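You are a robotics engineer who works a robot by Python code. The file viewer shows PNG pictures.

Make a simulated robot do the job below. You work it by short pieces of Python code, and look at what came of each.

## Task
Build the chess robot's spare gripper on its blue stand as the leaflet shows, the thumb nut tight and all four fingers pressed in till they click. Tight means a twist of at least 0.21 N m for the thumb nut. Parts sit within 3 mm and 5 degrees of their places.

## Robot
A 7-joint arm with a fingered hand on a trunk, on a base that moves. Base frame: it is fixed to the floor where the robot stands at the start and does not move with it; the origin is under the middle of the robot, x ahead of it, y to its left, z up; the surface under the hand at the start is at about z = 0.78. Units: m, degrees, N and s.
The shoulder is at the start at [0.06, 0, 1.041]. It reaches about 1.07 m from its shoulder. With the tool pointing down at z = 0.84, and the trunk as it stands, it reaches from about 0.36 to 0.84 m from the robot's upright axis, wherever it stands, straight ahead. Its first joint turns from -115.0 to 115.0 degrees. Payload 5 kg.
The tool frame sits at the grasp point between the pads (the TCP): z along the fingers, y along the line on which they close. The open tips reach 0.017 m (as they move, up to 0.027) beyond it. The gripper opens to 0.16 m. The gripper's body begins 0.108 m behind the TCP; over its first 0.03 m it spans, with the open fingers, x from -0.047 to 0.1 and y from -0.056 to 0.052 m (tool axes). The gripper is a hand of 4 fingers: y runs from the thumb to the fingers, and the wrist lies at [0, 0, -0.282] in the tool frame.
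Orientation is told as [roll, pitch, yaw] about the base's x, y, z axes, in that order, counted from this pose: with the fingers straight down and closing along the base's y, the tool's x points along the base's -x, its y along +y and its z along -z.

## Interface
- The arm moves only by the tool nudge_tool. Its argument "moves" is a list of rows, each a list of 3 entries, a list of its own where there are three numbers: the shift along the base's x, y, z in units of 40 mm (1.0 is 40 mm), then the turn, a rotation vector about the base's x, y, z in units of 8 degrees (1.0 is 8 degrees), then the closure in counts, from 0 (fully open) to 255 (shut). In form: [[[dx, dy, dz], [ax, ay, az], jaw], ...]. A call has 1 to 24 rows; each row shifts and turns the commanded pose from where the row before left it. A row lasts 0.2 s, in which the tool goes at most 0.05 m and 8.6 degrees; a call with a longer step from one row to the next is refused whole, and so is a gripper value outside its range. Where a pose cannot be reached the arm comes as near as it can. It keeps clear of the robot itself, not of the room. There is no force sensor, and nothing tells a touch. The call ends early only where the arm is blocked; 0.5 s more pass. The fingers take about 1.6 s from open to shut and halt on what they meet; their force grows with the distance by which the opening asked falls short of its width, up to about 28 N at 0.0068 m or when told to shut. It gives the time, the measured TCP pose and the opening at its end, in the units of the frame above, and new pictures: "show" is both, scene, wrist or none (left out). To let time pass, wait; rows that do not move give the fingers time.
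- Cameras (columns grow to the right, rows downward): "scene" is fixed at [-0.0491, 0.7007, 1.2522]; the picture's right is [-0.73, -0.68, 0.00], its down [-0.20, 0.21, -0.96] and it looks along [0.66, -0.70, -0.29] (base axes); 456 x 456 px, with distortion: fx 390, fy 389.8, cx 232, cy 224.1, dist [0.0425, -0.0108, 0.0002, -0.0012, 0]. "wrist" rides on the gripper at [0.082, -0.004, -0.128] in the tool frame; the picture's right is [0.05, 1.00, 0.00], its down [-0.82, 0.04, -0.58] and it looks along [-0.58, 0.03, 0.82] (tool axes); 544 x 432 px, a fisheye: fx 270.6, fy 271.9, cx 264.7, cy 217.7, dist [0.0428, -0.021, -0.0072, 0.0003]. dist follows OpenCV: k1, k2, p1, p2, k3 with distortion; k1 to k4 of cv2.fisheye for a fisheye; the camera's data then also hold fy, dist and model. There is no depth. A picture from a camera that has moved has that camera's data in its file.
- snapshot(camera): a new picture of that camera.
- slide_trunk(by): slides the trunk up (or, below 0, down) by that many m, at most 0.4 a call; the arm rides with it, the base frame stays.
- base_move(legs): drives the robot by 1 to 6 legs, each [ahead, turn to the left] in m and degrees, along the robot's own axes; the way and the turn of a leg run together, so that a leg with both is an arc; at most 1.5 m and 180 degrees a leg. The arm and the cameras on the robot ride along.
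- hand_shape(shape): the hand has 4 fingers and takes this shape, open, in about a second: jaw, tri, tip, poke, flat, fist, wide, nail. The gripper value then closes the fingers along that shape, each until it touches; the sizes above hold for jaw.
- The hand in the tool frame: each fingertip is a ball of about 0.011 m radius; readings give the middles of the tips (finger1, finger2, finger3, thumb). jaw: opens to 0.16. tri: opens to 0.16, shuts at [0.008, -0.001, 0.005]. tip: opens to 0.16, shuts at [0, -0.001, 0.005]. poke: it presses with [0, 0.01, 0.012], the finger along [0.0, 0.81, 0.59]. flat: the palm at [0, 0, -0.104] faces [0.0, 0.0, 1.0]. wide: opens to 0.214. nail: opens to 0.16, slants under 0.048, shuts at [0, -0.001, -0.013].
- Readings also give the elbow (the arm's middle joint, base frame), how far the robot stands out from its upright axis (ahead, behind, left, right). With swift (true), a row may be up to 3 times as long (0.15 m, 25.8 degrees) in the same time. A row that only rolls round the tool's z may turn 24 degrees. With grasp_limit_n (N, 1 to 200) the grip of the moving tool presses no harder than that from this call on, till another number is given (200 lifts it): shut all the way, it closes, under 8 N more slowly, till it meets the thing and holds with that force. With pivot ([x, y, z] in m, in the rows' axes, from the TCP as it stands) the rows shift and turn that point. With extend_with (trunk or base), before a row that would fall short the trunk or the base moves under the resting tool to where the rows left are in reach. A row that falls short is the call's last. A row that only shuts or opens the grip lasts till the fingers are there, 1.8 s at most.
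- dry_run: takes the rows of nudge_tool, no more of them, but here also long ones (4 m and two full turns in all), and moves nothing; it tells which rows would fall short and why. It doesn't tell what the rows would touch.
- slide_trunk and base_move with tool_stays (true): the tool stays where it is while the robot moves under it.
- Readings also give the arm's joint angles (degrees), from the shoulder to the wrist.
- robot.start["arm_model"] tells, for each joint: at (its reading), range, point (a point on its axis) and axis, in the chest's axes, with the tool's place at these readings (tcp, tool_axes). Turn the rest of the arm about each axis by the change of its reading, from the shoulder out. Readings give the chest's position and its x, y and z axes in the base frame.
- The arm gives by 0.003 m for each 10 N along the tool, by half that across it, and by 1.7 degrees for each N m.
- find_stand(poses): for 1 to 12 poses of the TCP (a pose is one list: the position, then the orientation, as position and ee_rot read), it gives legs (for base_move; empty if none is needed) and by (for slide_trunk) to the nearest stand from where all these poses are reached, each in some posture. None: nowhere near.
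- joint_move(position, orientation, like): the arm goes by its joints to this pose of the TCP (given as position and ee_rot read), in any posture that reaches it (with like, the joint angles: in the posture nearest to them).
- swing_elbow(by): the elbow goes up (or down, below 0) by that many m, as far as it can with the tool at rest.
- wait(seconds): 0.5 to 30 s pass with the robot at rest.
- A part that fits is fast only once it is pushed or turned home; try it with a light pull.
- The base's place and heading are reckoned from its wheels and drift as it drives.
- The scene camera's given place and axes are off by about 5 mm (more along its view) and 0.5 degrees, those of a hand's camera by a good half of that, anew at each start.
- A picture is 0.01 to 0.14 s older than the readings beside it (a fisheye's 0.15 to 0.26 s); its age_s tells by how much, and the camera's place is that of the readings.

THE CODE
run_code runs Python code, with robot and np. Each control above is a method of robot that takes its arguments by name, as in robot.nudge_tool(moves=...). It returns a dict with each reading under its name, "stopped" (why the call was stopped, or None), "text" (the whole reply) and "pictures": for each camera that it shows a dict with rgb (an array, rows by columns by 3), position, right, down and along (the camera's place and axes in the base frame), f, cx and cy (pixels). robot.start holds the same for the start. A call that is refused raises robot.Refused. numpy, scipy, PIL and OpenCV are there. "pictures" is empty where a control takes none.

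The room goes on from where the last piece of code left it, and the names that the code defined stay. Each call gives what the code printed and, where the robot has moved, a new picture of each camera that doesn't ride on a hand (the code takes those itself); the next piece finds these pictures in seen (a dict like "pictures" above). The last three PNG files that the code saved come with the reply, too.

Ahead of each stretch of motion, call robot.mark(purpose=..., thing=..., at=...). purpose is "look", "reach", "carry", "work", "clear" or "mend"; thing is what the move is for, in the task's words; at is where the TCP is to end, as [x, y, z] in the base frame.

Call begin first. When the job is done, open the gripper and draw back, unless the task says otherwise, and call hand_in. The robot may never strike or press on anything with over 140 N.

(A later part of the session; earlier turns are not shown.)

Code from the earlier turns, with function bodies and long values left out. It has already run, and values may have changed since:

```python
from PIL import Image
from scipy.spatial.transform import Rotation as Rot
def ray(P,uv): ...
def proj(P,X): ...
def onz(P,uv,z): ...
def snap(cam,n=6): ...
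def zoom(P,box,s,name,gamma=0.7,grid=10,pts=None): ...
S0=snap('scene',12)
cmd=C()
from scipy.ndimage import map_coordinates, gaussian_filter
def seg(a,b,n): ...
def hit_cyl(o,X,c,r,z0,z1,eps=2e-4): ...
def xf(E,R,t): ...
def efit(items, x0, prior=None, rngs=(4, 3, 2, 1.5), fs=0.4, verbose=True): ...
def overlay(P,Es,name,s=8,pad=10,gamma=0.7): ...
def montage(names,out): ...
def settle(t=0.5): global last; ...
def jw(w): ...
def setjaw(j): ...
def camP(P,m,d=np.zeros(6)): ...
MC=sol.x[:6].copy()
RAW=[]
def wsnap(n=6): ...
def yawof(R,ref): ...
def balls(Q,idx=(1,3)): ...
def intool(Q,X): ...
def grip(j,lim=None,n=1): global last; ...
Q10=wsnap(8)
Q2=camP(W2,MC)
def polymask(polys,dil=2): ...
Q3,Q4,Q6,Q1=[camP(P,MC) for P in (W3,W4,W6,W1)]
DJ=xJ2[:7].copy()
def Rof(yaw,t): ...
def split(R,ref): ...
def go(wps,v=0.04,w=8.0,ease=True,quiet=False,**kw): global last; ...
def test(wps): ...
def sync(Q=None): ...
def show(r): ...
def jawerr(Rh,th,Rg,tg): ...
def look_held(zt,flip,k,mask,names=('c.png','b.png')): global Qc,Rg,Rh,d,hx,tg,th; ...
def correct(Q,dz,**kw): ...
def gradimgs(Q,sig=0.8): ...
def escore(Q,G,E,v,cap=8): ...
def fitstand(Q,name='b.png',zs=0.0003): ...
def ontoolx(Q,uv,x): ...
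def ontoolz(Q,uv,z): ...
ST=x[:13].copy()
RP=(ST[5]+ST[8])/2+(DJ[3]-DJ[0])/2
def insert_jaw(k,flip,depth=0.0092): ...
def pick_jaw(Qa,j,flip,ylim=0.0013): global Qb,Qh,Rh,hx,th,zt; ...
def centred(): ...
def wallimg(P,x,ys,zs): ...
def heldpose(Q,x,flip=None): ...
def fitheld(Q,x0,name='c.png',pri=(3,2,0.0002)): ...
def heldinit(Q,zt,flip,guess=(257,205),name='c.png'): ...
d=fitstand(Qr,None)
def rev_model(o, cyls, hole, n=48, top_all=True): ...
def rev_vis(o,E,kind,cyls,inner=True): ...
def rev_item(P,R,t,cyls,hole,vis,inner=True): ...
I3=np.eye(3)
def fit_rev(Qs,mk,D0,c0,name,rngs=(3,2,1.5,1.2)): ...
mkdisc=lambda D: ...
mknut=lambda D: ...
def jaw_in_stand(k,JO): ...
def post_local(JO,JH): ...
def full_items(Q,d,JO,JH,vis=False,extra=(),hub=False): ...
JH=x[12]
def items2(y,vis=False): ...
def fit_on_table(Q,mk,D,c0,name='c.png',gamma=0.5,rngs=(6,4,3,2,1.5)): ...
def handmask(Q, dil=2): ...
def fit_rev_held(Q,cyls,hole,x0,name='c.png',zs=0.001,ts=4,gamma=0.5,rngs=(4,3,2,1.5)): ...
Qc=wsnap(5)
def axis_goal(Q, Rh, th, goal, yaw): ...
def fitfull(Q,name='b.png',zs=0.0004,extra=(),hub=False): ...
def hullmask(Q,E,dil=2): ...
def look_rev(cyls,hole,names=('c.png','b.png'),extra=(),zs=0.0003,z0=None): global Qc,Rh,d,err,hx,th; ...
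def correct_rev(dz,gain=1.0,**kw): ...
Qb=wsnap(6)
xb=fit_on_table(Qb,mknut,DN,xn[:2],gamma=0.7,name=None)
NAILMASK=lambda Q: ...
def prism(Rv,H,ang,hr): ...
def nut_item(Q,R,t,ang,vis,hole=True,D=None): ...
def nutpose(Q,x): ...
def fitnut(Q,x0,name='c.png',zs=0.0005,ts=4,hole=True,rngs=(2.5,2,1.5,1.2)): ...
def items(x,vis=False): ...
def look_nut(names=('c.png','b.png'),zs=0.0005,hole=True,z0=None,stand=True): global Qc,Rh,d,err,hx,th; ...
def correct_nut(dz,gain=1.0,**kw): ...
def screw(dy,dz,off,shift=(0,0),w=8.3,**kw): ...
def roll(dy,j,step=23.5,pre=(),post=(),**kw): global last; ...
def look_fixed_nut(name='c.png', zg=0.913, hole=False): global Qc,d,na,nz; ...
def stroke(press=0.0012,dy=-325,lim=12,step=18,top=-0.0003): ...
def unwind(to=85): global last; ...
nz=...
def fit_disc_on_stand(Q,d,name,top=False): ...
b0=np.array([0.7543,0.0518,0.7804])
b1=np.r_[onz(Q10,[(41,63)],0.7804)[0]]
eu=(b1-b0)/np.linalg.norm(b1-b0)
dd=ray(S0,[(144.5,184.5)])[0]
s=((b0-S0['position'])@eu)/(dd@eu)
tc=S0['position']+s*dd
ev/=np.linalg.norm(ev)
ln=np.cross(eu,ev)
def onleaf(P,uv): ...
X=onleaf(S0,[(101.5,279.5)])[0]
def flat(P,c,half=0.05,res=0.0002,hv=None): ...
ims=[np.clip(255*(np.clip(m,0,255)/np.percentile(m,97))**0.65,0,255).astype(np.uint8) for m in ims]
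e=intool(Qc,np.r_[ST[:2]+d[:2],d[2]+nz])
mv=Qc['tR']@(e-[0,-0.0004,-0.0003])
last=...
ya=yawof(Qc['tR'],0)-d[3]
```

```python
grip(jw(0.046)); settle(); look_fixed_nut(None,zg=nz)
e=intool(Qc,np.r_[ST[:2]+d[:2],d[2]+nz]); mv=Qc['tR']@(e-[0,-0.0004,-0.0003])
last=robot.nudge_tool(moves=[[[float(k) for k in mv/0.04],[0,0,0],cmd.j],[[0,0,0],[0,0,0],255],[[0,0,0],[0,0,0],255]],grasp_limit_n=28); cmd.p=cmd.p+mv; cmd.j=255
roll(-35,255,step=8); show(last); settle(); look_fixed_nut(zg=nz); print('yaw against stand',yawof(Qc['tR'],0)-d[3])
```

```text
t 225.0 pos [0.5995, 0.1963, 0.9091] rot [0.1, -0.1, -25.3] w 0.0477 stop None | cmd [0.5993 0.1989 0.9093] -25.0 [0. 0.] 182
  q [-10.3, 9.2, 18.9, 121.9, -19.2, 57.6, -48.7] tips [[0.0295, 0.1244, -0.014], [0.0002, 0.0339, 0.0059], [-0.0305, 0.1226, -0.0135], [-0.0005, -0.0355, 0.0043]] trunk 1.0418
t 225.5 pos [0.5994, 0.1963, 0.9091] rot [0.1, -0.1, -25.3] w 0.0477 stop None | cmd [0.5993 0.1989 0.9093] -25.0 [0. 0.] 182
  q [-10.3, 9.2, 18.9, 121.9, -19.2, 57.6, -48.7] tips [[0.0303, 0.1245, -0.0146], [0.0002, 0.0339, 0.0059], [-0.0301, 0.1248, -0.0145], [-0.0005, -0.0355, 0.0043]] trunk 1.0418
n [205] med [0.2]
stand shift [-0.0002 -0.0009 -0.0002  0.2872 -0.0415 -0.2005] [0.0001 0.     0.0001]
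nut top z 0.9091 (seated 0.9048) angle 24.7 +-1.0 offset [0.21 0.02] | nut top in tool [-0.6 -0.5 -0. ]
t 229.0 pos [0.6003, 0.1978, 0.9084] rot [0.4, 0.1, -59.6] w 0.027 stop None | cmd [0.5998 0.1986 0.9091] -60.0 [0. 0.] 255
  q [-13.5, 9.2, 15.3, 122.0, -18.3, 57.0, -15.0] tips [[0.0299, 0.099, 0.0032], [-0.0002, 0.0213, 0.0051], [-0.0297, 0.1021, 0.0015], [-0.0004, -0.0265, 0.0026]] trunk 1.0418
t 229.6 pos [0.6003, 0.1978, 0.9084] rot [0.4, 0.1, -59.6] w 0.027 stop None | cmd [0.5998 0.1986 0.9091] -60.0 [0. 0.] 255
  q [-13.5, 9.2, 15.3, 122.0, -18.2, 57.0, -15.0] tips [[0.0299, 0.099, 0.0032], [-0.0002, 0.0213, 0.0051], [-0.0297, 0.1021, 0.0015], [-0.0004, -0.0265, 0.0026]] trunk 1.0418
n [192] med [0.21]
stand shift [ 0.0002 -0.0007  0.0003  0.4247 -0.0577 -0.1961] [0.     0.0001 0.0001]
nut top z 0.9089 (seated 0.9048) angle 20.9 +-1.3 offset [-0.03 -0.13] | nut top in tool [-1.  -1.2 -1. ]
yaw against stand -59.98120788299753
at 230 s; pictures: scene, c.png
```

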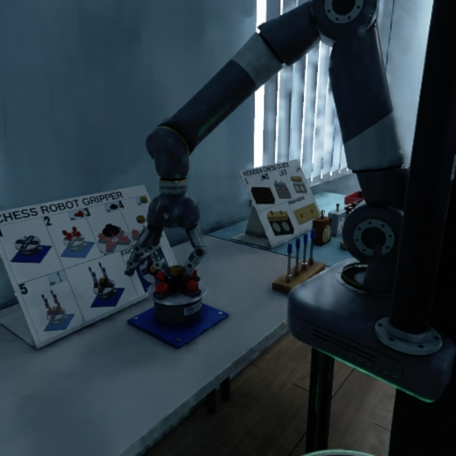

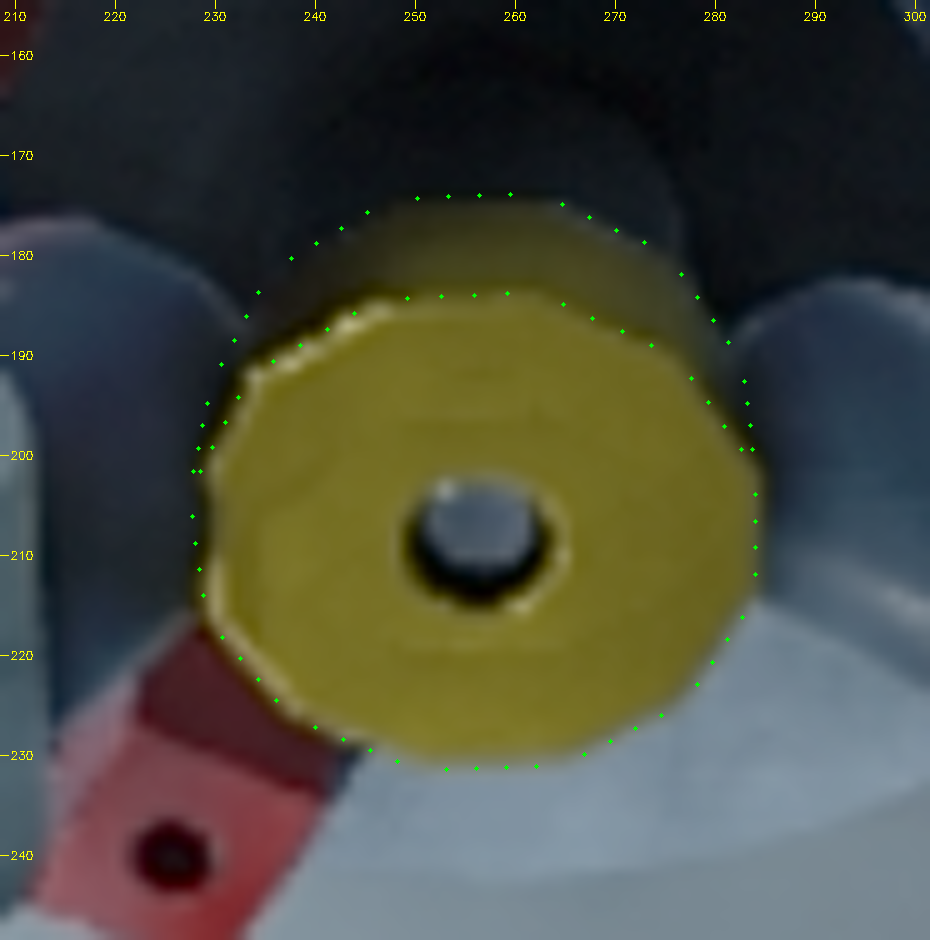

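```python
import inspect
PINS=np.array([(0.5067,-0.1164),(0.5144,-0.1652),(0.5217,-0.2141),(0.5289,-0.263)])
def vis_pins(Q):
    X=np.array([[*p,z] for p in PINS for z in (0.80,0.905)])
    return proj(Q,X)
for nm,Q in [('Q1',Q1),('Q2',Q2)]+[(i,camP(RAW[i],MC)) for i in (0,12,13,19,20,26,27,47,56,57,71,75)]:
    u=vis_pins(Q); print(nm,np.round(Q['position'],3),np.round(u).astype(int).tolist())
S=snap('scene',8)
u=vis_pins(S); print(u)
zoom(S,(int(u[:,0].min()-25),int(u[:,1].min()-20),int(u[:,0].max()+25),int(u[:,1].max()+25)),9,'a.png')
Q=camP(RAW[12],MC); zoom(Q,(0,0,544,432),2,'b.png',gamma=0.7)
zoom(Q2,(0,0,544,432),2,'c.png',gamma=0.7)
```

```text
Q1 [ 0.522 -0.324  1.141] [[424, 63], [475, 76], [392, 60], [437, 70], [355, 59], [391, 66], [315, 59], [337, 64]]
Q2 [ 0.518 -0.     1.128] [[165, 41], [124, 43], [128, 52], [78, 60], [96, 63], [42, 77], [68, 74], [15, 93]]
0 [0.701 0.076 0.933] [[225, 354], [217, 452], [258, 368], [258, 457], [287, 378], [290, 459], [310, 386], [317, 459]]
12 [ 0.578 -0.097  0.973] [[149, 26], [25, 28], [130, 98], [18, 166], [120, 161], [34, 257], [115, 212], [51, 311]]
13 [ 0.58  -0.1    0.933] [[117, 20], [-66, 57], [99, 111], [-57, 228], [93, 186], [-11, 321], [93, 241], [23, 366]]
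19 [ 0.74  -0.182  0.974] [[257, -158], [257, -85], [199, -151], [194, -92], [139, -132], [123, -88], [84, -102], [53, -65]]
20 [ 0.738 -0.18   0.932] [[250, -152], [255, 37], [186, -148], [208, 19], [119, -129], [142, 2], [59, -96], [66, 1]]
26 [ 0.831 -0.12   0.983] [[342, -121], [317, 35], [295, -126], [284, 44], [248, -125], [254, 48], [203, -119], [225, 45]]
27 [ 0.864 -0.022  0.961] [[260, -81], [263, 147], [223, -78], [251, 141], [187, -72], [234, 125], [154, -66], [211, 106]]
47 [ 0.856 -0.24   0.949] [[422, -106], [390, 4], [382, -121], [353, 6], [337, -132], [316, 11], [289, -138], [281, 15]]
56 [0.518 0.203 1.028] [[-7, 106], [-66, 145], [-22, 121], [-73, 160], [-34, 135], [-79, 172], [-44, 146], [-82, 182]]
57 [0.518 0.203 1.028] [[-7, 106], [-66, 145], [-22, 121], [-74, 160], [-34, 134], [-79, 172], [-44, 146], [-83, 182]]
71 [0.516 0.188 1.036] [[-2, 62], [-63, 92], [-20, 76], [-73, 108], [-35, 87], [-81, 120], [-46, 98], [-86, 130]]
75 [0.557 0.268 1.036] [[98, 287], [71, 344], [99, 303], [76, 357], [100, 318], [80, 368], [100, 330], [83, 377]]
[[288.351  280.0093]
 [289.9599 243.6872]
 [296.1779 273.8777]
 [297.949  238.7112]
 [303.6077 268.1951]
 [305.5207 234.1062]
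 [310.5805 262.8965]
 [312.6153 229.8181]]
at 230 s; pictures: a.png, b.png, c.png
```

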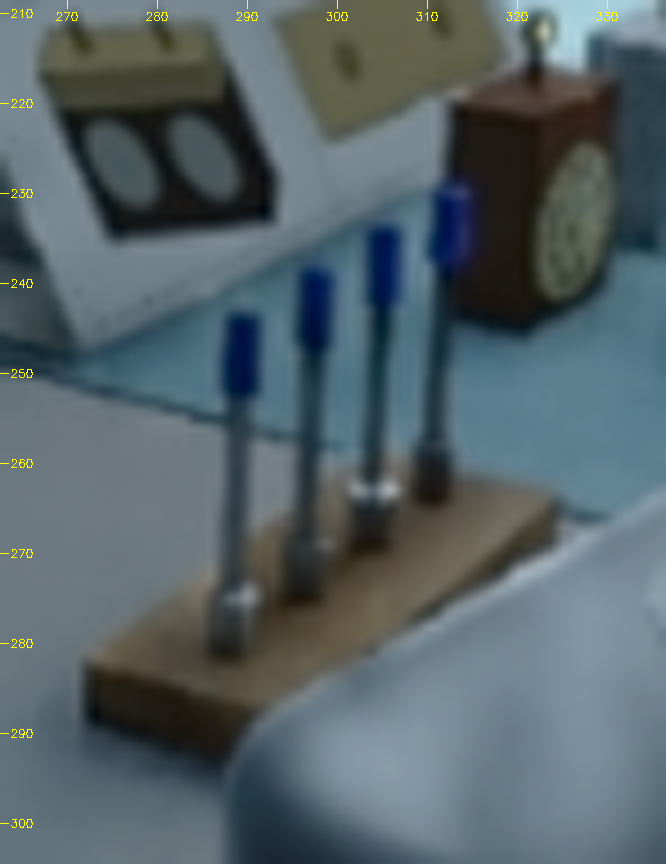

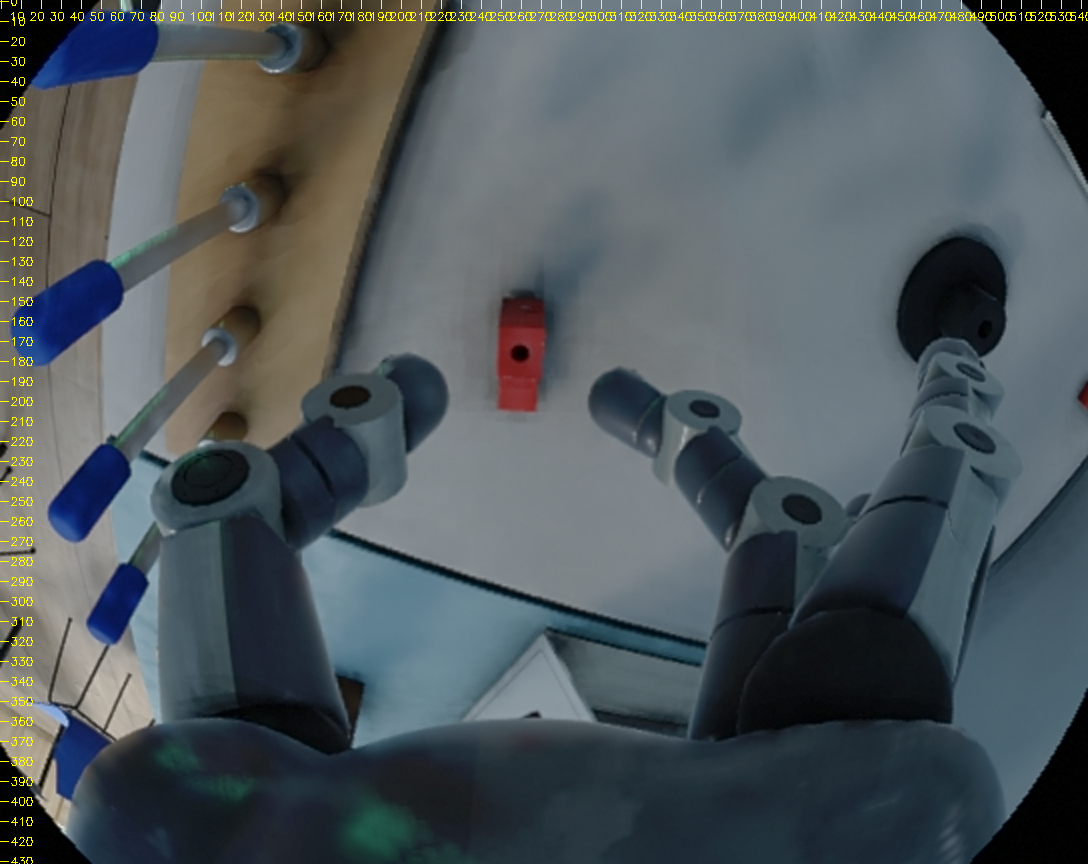

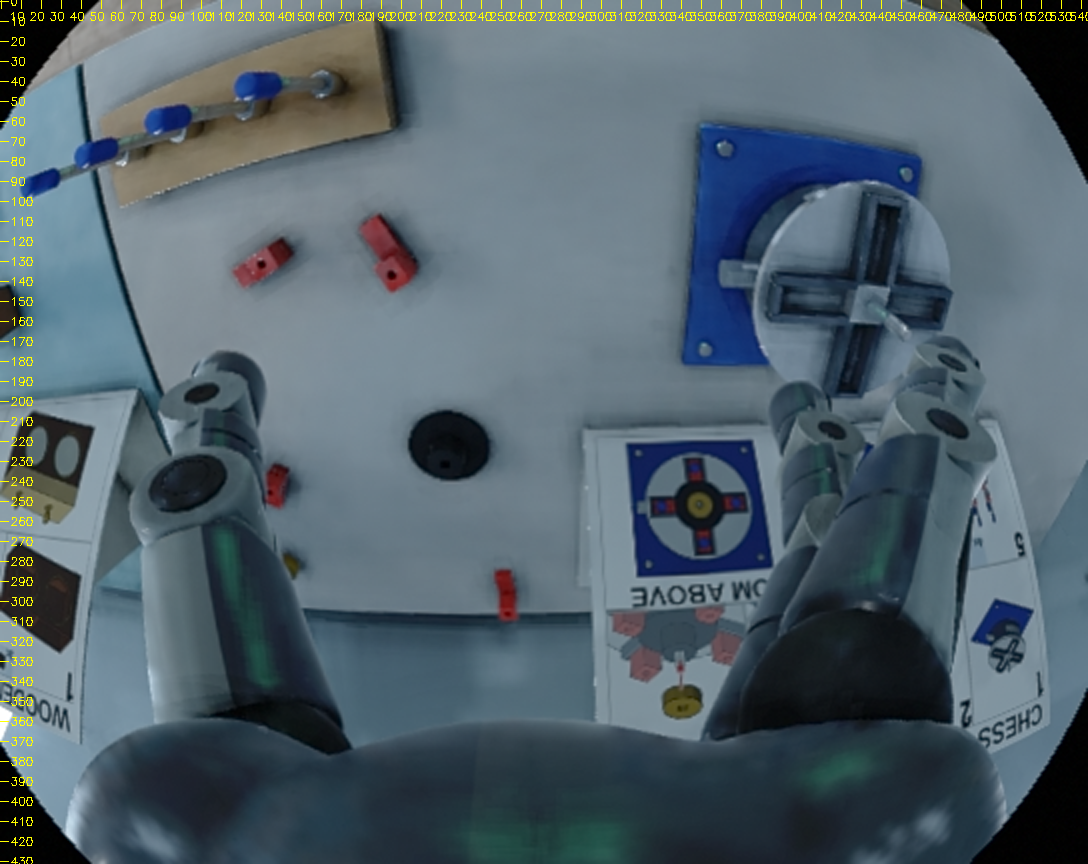

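```python
QA=camP(RAW[12],MC); QB=camP(RAW[13],MC)
zoom(QA,(0,0,180,330),3.3,'a.png',gamma=0.6); zoom(QB,(0,0,180,380),2.9,'b.png',gamma=0.6); montage(['a.png','b.png'],'a.png')
zoom(Q1,(300,30,500,110),5.5,'b.png',gamma=0.7)
zoom(Q2,(0,15,200,115),5.5,'c.png',gamma=0.7)
```

```text
at 230 s; pictures: a.png, b.png, c.png
```

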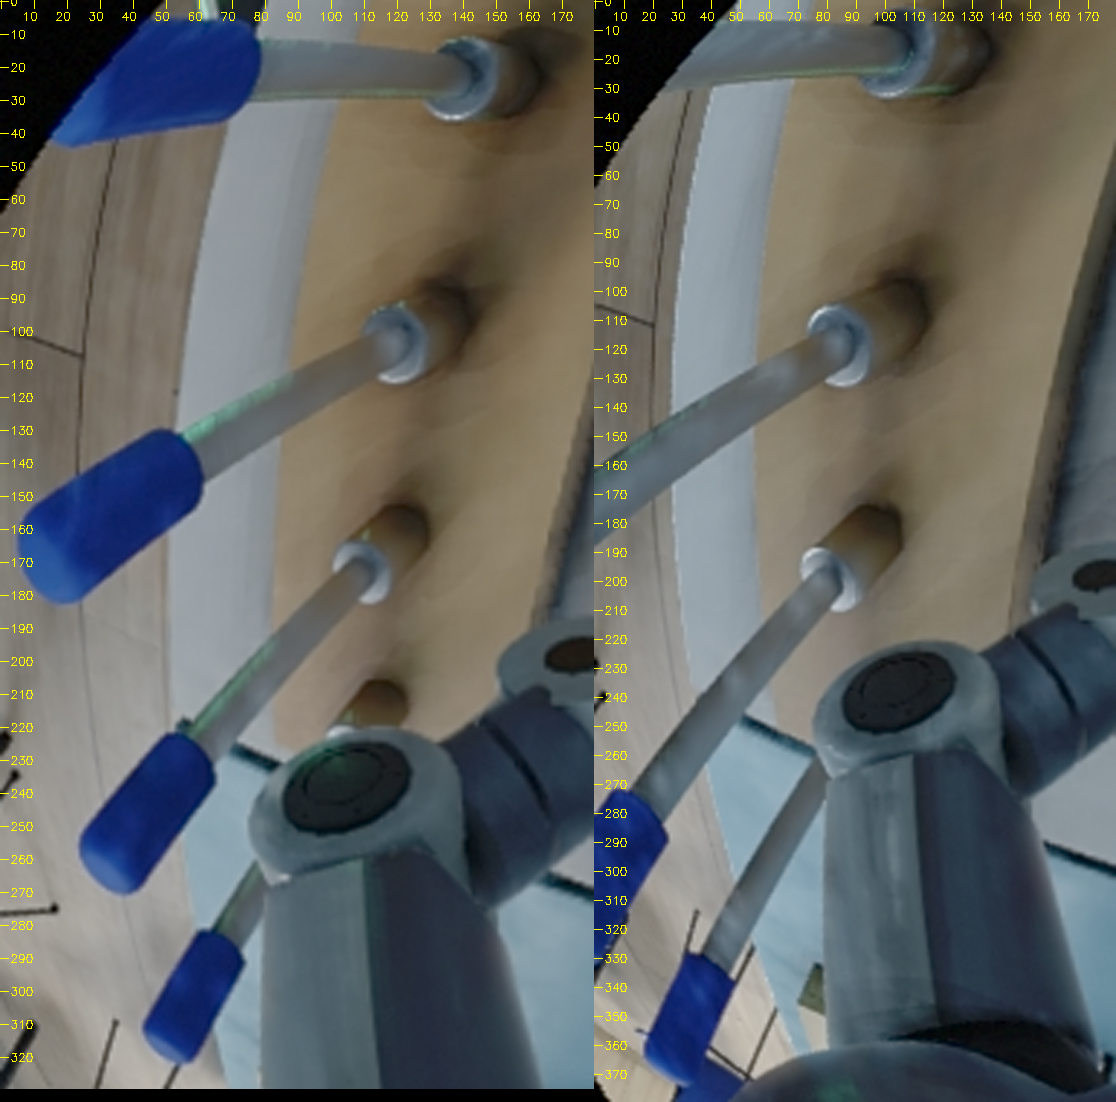

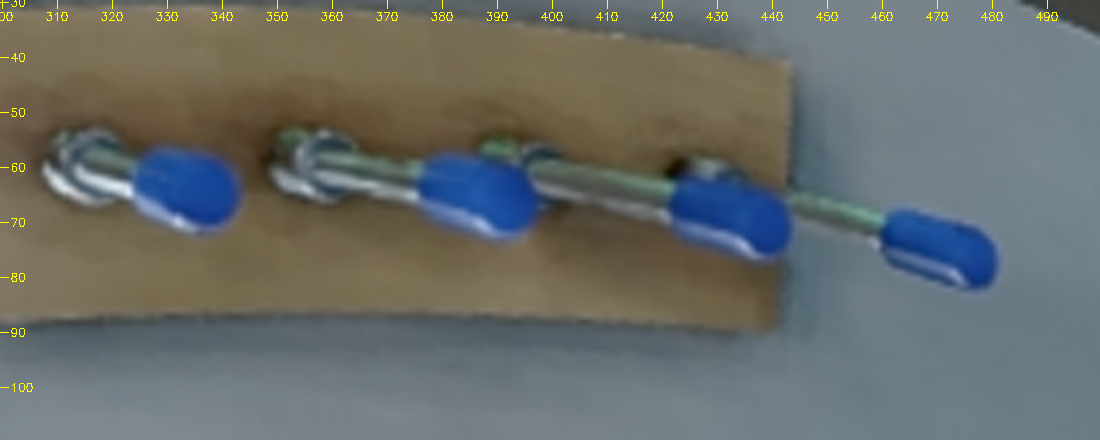

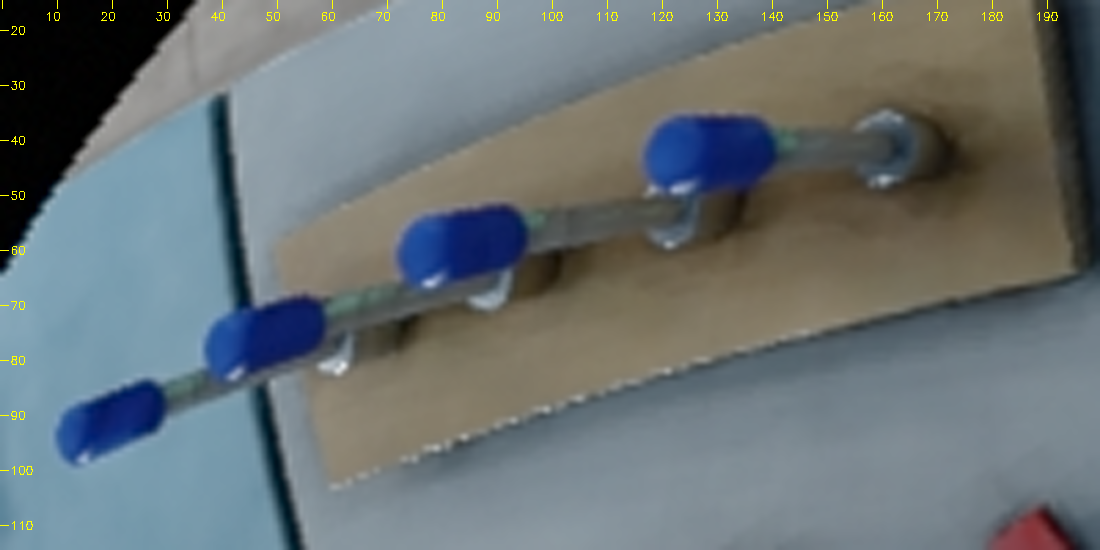

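```python
def pin_cyls(D):
    rc,rs,rt,h1,h2,h3=D
    return [(rc,0,h1),(rs,h1,h2),(rt,h2,h3)]
QA['mask']=polymask([[(78,225),(140,222),(200,175),(544,175),(544,432),(75,432)]],2)
QB['mask']=polymask([[(75,225),(140,220),(200,175),(544,175),(544,432),(0,432),(0,385),(75,355)]],2)
def fovmask(Q):
    v,u=np.mgrid[:432,:544]; m=np.hypot(u-264.7,v-217.7)>295
    Q['mask']=m|Q.get('mask',False)
Qs=[dict(Q1),dict(Q2),QA,QB]
for Q in Qs[:2]: Q.pop('mask',None)
for Q in Qs: fovmask(Q)
def pin_items(x,vis=False):
    D=x[:6]; z0=x[6]; C=x[7:15].reshape(4,2); cy=pin_cyls(D); out=[]
    for i,Q in enumerate(Qs):
        d=x[15+3*i:18+3*i]; Es=[];Vs=[]
        for k in range(4):
            t=np.r_[C[k],z0]+d; o=Q['position']-t; E,kind=rev_model(o,cy,None,n=24)
            if vis:
                v=rev_vis(o,E,kind,cy,False)
                # inner edges: tip's lower rim and the collar's top rim
                X=E[:,:3]; occ=np.any([hit_cyl(o,X,(0,0),*c,eps=3e-5) for c in cy],0)
                v|=~occ&(kind==1)&(abs(X[:,2]-D[3])<1e-6)&(np.hypot(X[:,0],X[:,1])>D[0]-1e-6)
                v|=~occ&(kind==0)&(abs(X[:,2]-D[4])<1e-6)&(np.hypot(X[:,0],X[:,1])>D[2]-1e-6)
                for m in range(4):
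                    if m!=k:
                        for c in cy: v&=~hit_cyl(o,X,C[m]-C[k],c[0]+0.001,c[1],c[2])
                Vs.append(v)
            else: Es.append(xf(E,I3,t))
        out.append(np.concatenate(Vs) if vis else (Q,np.vstack(Es)))
    return out
x0=np.r_[0.007,0.0035,0.0055,0.016,0.08,0.105,0.797,PINS.ravel(),np.zeros(12)]
xp,sd=efit(pin_items,x0,prior=lambda x:x[15:]/0.0007,rngs=(6,5,4,3,2,1.5))
print(xp[:7],sd[:7],xp[7:15].reshape(4,2),xp[15:].reshape(4,3))
L=pin_items(xp);V=pin_items(xp,True)
overlay(L[2][0],[L[2][1][V[2]]],'a.png',s=3); overlay(L[0][0],[L[0][1][V[0]]],'b.png'); overlay(L[1][0],[L[1][1][V[1]]],'c.png')
```

```text
n [311, 302, 318, 204] med [0.27, 0.18, 0.21, 0.24]
[0.0074 0.0039 0.006  0.0208 0.0867 0.11   0.7963] [0.     0.     0.     0.0002 0.0003 0.0003 0.0007] [[ 0.5072 -0.1154]
 [ 0.5146 -0.1651]
 [ 0.522  -0.2148]
 [ 0.5295 -0.2645]] [[-0.0001  0.0004  0.0006]
 [-0.0003 -0.0007 -0.0001]
 [ 0.0003  0.0004  0.0011]
 [ 0.0002 -0.0001 -0.0016]]
at 230 s; pictures: a.png, b.png, c.png
```

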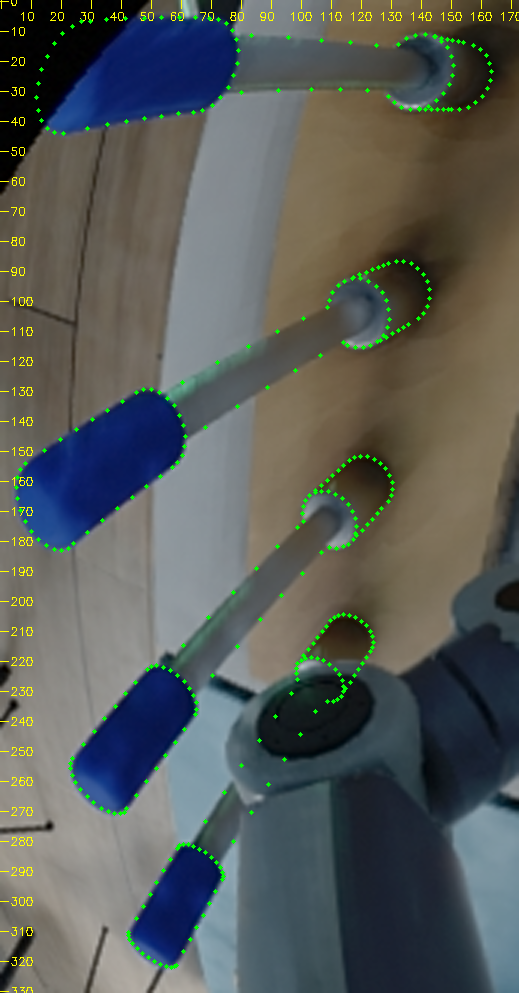

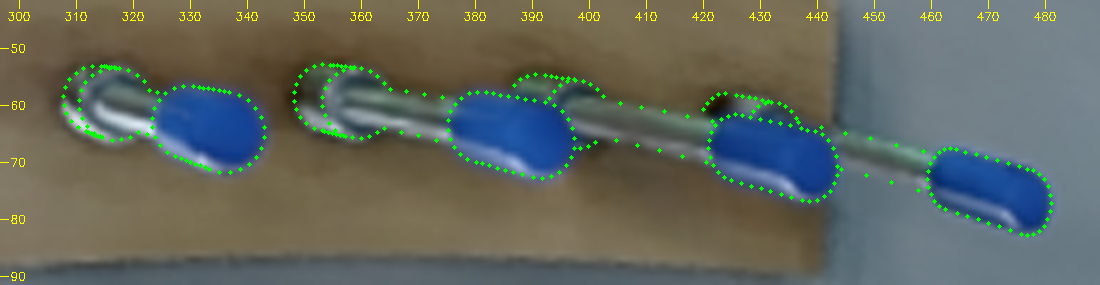

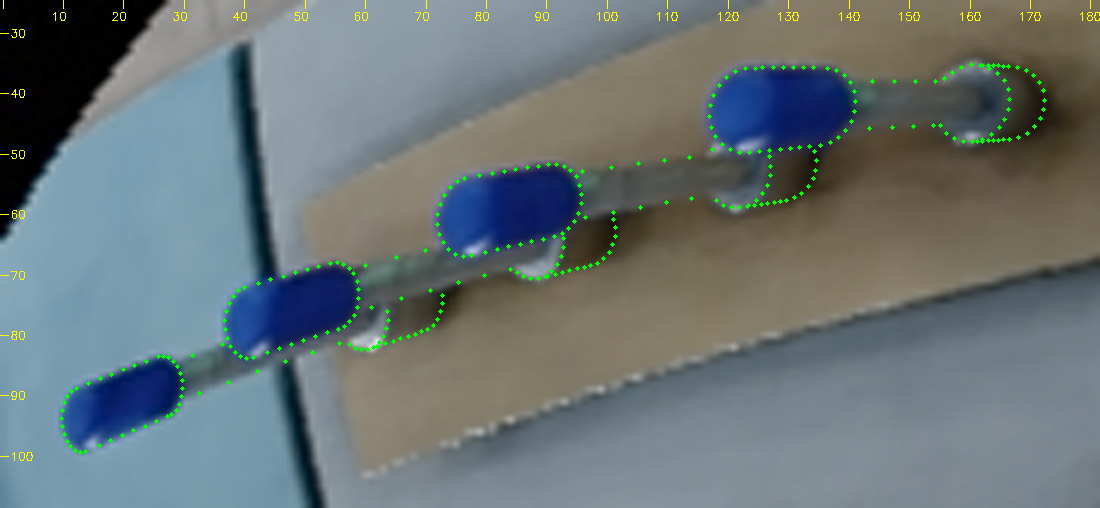

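```python
DPIN=xp[:6].copy(); ZR=xp[6]; PINS=xp[7:15].reshape(4,2).copy()
HOLES=np.array([np.r_[ST[:2]+RP*np.array([np.cos(np.radians(ST[2]+90*k)),np.sin(np.radians(ST[2]+90*k))]),ST[3]+JH] for k in range(4)])
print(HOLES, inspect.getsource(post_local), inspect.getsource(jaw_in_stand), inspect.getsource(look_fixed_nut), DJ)
for i,k in enumerate((1,2,0,3)):
    print(i,k,test([((0.5998,0.1986,0.95),None,None),((*PINS[i],0.935),-81.5,None),((*PINS[i],0.90),None,None),((*PINS[i],1.045),None,None),((*HOLES[k,:2],1.045),-85,None),((*HOLES[k,:2],0.975),-85,None)]))
```

```text
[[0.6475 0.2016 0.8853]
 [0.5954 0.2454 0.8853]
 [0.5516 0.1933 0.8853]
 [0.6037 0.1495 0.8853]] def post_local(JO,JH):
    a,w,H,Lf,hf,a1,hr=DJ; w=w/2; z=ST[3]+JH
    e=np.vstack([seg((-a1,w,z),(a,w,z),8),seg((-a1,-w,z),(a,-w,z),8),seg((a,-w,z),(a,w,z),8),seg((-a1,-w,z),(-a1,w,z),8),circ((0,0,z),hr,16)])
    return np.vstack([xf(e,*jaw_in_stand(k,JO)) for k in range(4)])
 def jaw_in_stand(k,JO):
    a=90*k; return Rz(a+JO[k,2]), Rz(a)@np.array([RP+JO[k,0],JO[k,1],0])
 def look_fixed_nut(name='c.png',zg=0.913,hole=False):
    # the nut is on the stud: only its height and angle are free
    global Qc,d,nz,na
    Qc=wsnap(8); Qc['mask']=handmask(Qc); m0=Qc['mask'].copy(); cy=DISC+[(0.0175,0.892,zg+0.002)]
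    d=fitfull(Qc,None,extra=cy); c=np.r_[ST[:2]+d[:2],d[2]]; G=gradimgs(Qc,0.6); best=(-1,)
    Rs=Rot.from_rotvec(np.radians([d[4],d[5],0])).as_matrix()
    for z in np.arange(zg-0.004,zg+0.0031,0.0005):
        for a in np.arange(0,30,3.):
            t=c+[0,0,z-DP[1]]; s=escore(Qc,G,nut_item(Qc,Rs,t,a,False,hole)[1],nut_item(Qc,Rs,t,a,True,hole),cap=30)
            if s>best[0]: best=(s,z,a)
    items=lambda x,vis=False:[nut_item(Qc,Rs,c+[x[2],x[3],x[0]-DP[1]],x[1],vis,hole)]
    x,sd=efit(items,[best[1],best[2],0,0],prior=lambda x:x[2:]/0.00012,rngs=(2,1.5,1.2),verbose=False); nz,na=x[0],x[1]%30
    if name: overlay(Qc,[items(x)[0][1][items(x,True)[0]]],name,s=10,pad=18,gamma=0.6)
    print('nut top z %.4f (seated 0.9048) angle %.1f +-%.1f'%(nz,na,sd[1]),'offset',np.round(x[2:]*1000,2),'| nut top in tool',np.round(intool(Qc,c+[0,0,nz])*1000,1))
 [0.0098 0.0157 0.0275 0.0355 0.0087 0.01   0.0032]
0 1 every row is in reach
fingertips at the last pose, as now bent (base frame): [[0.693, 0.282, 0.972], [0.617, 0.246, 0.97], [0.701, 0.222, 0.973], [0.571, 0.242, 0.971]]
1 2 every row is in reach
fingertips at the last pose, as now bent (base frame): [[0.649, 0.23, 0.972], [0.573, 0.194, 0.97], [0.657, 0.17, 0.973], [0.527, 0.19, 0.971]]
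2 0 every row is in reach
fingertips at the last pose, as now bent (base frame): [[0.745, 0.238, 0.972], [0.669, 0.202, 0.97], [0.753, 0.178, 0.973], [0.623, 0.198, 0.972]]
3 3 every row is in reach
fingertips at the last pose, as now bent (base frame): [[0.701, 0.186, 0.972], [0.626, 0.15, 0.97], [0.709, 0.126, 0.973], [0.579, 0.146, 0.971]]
at 230 s; pictures: scene
```

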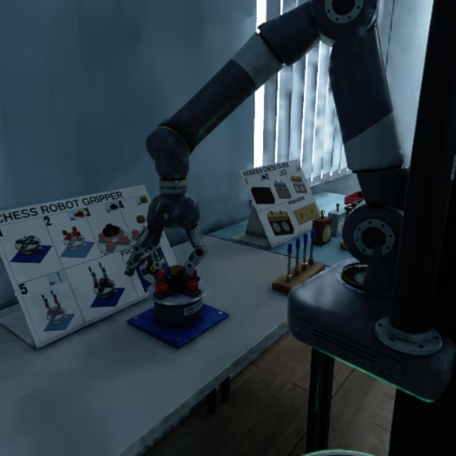

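```python
robot.mark(purpose='clear',thing='thumb nut',at=[0.5998,0.1986,0.95])
grip(jw(0.046))
look_fixed_nut('a.png',zg=nz)
robot.mark(purpose='reach',thing='first finger',at=[*map(float,PINS[0]),0.901])
go([((0.5998,0.1986,0.942),None,None),((0.59,0.16,0.958),-63,None),((0.515,-0.08,0.945),-80,jw(0.032)),((*PINS[0],0.932),-81.5,None)],v=0.04)
settle()
Qp=wsnap(8); zoom(Qp,(0,0,544,432),2,'b.png',gamma=0.7)
```

```text
t 230.8 pos [0.6005, 0.1978, 0.9082] rot [0.4, 0.0, -60.5] w 0.047 stop None | cmd [0.5998 0.1986 0.9091] -60.0 [0. 0.] 182
  q [-13.6, 9.2, 15.2, 122.0, -18.3, 57.0, -14.1] tips [[0.0296, 0.118, -0.0088], [-0.0003, 0.0335, 0.0062], [-0.03, 0.1219, -0.0127], [0.0009, -0.0355, 0.0037]] trunk 1.0418
n [205] med [0.22]
stand shift [ 0.0001 -0.0008  0.0004  0.3881 -0.0825 -0.1953] [0.     0.0001 0.0001]
nut top z 0.9089 (seated 0.9048) angle 20.8 +-1.0 offset [ 0.06 -0.14] | nut top in tool [-0.8 -1.4 -1.3]
t 233.5 pos [0.5085, -0.119, 0.9311] rot [0.2, -0.1, -81.9] w 0.0317 stop None | cmd [ 0.5072 -0.1154  0.932 ] -81.5 [0. 0.] 204
  q [9.5, -10.0, -12.3, 138.6, -18.6, 59.5, -44.0] tips [[0.03, 0.1245, -0.0148], [-0.0001, 0.0261, 0.0065], [-0.0295, 0.1217, -0.0123], [-0.0005, -0.0285, 0.0041]] trunk 1.0418
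t 234.0 pos [0.5084, -0.1187, 0.931] rot [0.1, -0.3, -81.9] w 0.0317 stop None | cmd [ 0.5072 -0.1154  0.932 ] -81.5 [0. 0.] 204
  q [9.4, -10.0, -12.1, 138.7, -18.8, 59.4, -43.7] tips [[0.03, 0.1245, -0.0148], [-0.0001, 0.0261, 0.0065], [-0.0295, 0.1217, -0.0123], [-0.0005, -0.0285, 0.0041]] trunk 1.0418
at 234 s; pictures: scene, a.png, b.png
```

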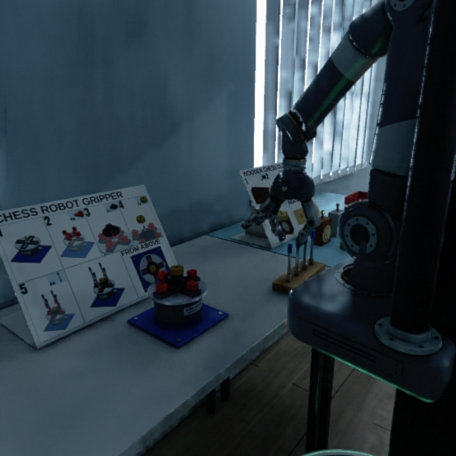

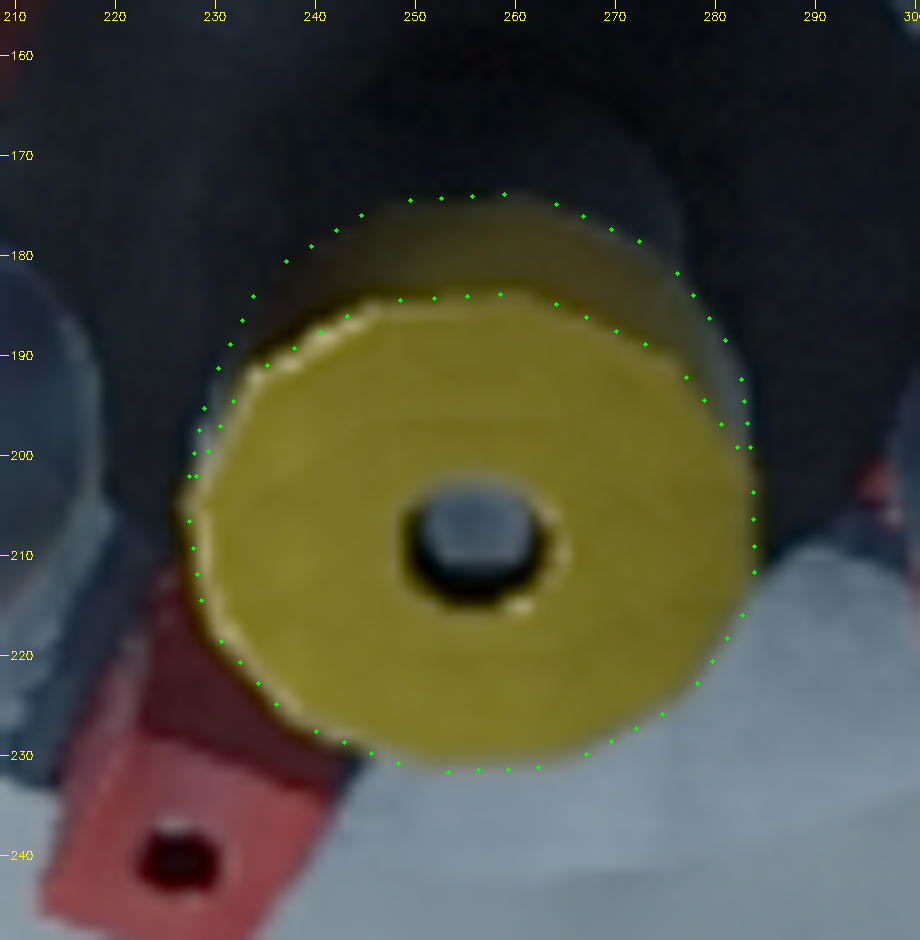

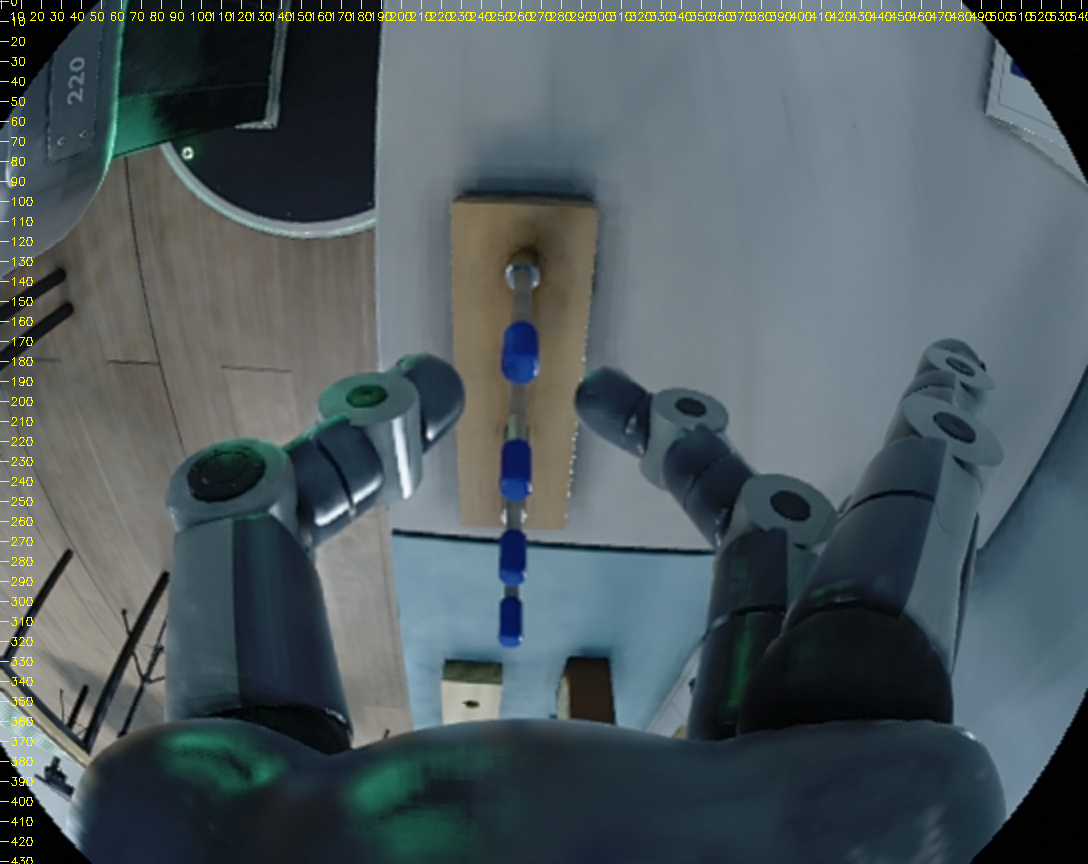

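```python
def pin_item(Q,R,t,vis=False,D=None):
    D=DPIN if D is None else D; cy=pin_cyls(D)
    o=R.T@(Q['position']-t); E,kind=rev_model(o,cy,None,n=32)
    # more points along the shaft
    a=np.arctan2(o[1],o[0]); b=np.arccos(D[1]/np.hypot(o[0],o[1])); ex=[]
    for s in (1,-1):
        p=D[1]*np.array([np.cos(a+s*b),np.sin(a+s*b)]); ex.append(seg((*p,D[3]),(*p,D[4]),14))
    E=np.vstack([E]+ex); kind=np.r_[kind,[2]*28]
    if not vis: return (Q,xf(E,R,t))
    v=rev_vis(o,E,kind,cy,False); X=E[:,:3]; occ=np.any([hit_cyl(o,X,(0,0),*c,eps=3e-5) for c in cy],0); r=np.hypot(X[:,0],X[:,1])
    v|=~occ&(kind==1)&(abs(X[:,2]-D[3])<1e-6)&(r>D[0]-1e-6)
    v|=~occ&(kind==0)&(abs(X[:,2]-D[4])<1e-6)&(r>D[2]-1e-6)
    return v
def pinpose(x):  # x: foot of the collar, lean about base x and y
    return Rot.from_rotvec(np.radians([x[3],x[4],0])).as_matrix(), np.array(x[:3])
def pintop(x): R,t=pinpose(x); return t+R@[0,0,DPIN[5]]
def fit_pin_rack(Q,c0,name='c.png',z=None):
    z=ZR if z is None else z
    G=gradimgs(Q); g=np.arange(-0.004,0.00401,0.0005); E0=pin_item(Q,I3,np.r_[c0,z])[1]; v=pin_item(Q,I3,np.r_[c0,z],True)
    sc=np.array([[escore(Q,G,E0+[a,b,0,0,0,0],v,cap=20) for b in g] for a in g]); i,j=np.unravel_index(sc.argmax(),sc.shape)
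    items=lambda x,vis=False:[pin_item(Q,*pinpose(x),vis)]
    x,sd=efit(items,[c0[0]+g[i],c0[1]+g[j],z,0,0],prior=lambda x:[(x[2]-z)/0.0006,x[3]/1.0,x[4]/1.0],rngs=(3,2,1.5,1.2))
    if name: overlay(Q,[items(x)[0][1][items(x,True)[0]]],name,s=10,pad=20)
    print('pin',x,sd,'top',pintop(x),'top in tool',intool(Q,pintop(x))); return x
xr=fit_pin_rack(Qp,PINS[0]); print(Qp['tp'],split(Qp['tR'],cmd.yaw))
```

```text
n [122] med [0.18]
pin [ 0.5086 -0.1171  0.7963 -0.21   -0.1554] [0.0001 0.0002 0.0005 0.1417 0.0716] top [ 0.5083 -0.1167  0.9064] top in tool [0.0014 0.0002 0.0251]
[ 0.5082 -0.118   0.9314] (np.float64(-81.92820305938277), array([-0.2076, -0.2761]))
at 234 s; pictures: c.png
```

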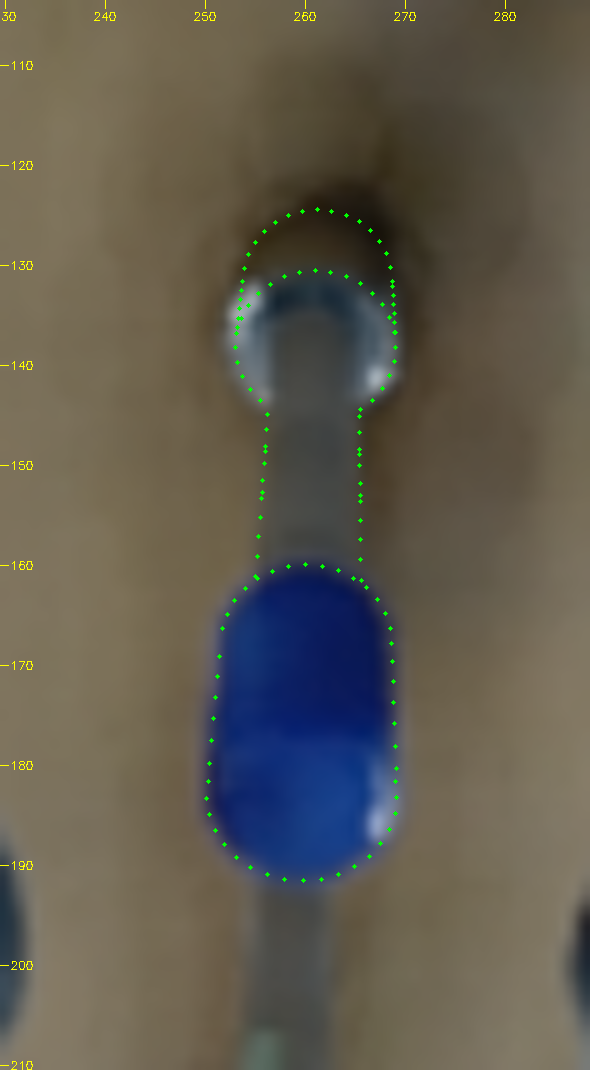

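```python
for i in (2,11,14,18,21,25,29,33,39,46):
    Q=camP(RAW[i],MC); T=np.array(Q['tips']); dd=T[1]-T[3]; w=Q['tR']@dd
    y,t=split(Q['tR'],0)
    print(i,np.round(T[1]*1000,1),np.round(T[3]*1000,1),'slant in tool %.1f'%np.degrees(np.arctan2(dd[2],dd[1])),'slant in world %.1f'%np.degrees(np.arcsin(w[2]/np.linalg.norm(w))),round(y),np.round(t,1))
```

```text
2 [ 0.1 14.7  5.8] [  0.  -19.2   5. ] slant in tool 1.4 slant in world -1.2 -129 [-0.  -0.2]
11 [ 0.3 30.7  5.8] [ -0.1 -34.5   3.3] slant in tool 2.2 slant in world 0.5 -175 [-2.8  0.9]
14 [ 0.9 14.1  6. ] [  0.3 -20.8   3.9] slant in tool 3.4 slant in world -3.6 -62 [-0.1  0.1]
18 [-0.6 31.6  5.9] [ -0.2 -33.8   4. ] slant in tool 1.7 slant in world 0.3 -86 [-0.7 -2. ]
21 [-0.4 15.2  6.1] [ -0.1 -19.5   4.2] slant in tool 3.1 slant in world -3.2 -21 [-0.2 -0.3]
25 [ 0.4 32.4  5.8] [  0.6 -33.    3.5] slant in tool 2.0 slant in world 0.3 5 [ 2.4 -0.9]
29 [-0.1 16.5  6.4] [  0.7 -19.2   3.5] slant in tool 4.6 slant in world -4.4 11 [ 1.4 -7.5]
33 [ 0.6 34.3  7.4] [ -0.2 -36.2   4.3] slant in tool 2.5 slant in world 0.2 -84 [-6.8 -3.5]
39 [ 0.8 29.   6.1] [  0.3 -30.    4.4] slant in tool 1.7 slant in world -1.6 -72 [ 0.1 -0. ]
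46 [ 0.  38.3  5.4] [  0.  -40.8   3.7] slant in tool 1.2 slant in world -1.4 -40 [-1.8 -1.9]
at 234 s; pictures: none, as the robot has not moved
```

```python
PC=np.array([0,-0.0007,0.005]); GD=0.011   # pinch centre in the tool; grip depth under the top
def lean(yaw,a=2.8): return -a*np.array([-np.cos(np.radians(yaw)),-np.sin(np.radians(yaw))])
def down_to_pin(Q,x,yaw=-81.5):
    global Qb,xb,eb
    sync(Q); t=lean(yaw); tgt=pintop(x)-[0,0,GD]-Rof(yaw,t)@PC
    go([(tgt+[0,0,0.02],yaw,None,t),(tgt,yaw,None,t)],v=0.012,w=4); settle()
    Qb=wsnap(6); Qb['mask']=handmask(Qb)
    xb=fit_pin_rack(Qb,x[:2],'a.png'); eb=intool(Qb,pintop(xb)-[0,0,GD])-PC; print('grip point off the pinch centre, mm',eb*1000); return eb
e=down_to_pin(Qp,xr)
zoom(Qb,(170,100,350,270),5,'b.png',pts=balls(Qb))
```

```text
sync [ 1.  -2.6 -0.6] -0.43 [-0.21 -0.28]
t 235.0 pos [0.5092, -0.1149, 0.9001] rot [2.6, -0.2, -81.5] w 0.0317 stop None | cmd [ 0.5087 -0.1166  0.9004] -81.5 [ 0.4 -2.8] 204
  q [9.3, -7.9, -13.3, 142.4, -14.0, 50.1, -43.5] tips [[0.03, 0.1245, -0.0148], [-0.0001, 0.0261, 0.0065], [-0.0295, 0.1217, -0.0123], [-0.0005, -0.0285, 0.0041]] trunk 1.0418
t 235.5 pos [0.5089, -0.1147, 0.9004] rot [2.7, -0.2, -81.5] w 0.0317 stop None | cmd [ 0.5087 -0.1166  0.9004] -81.5 [ 0.4 -2.8] 204
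  q [9.3, -8.0, -13.3, 142.4, -14.1, 50.1, -43.5] tips [[0.03, 0.1245, -0.0148], [-0.0001, 0.0261, 0.0065], [-0.0295, 0.1217, -0.0123], [-0.0005, -0.0285, 0.0041]] trunk 1.0418
n [128] med [0.21]
pin [ 0.5075 -0.1155  0.7962  0.2036  0.1496] [0.0001 0.0002 0.0005 0.1423 0.0725] top [ 0.5077 -0.1159  0.9062] top in tool [-0.0014 -0.0008 -0.0054]
grip point off the pinch centre, mm [-1.3358 -0.6403  0.5708]
at 236 s; pictures: scene, a.png, b.png
```

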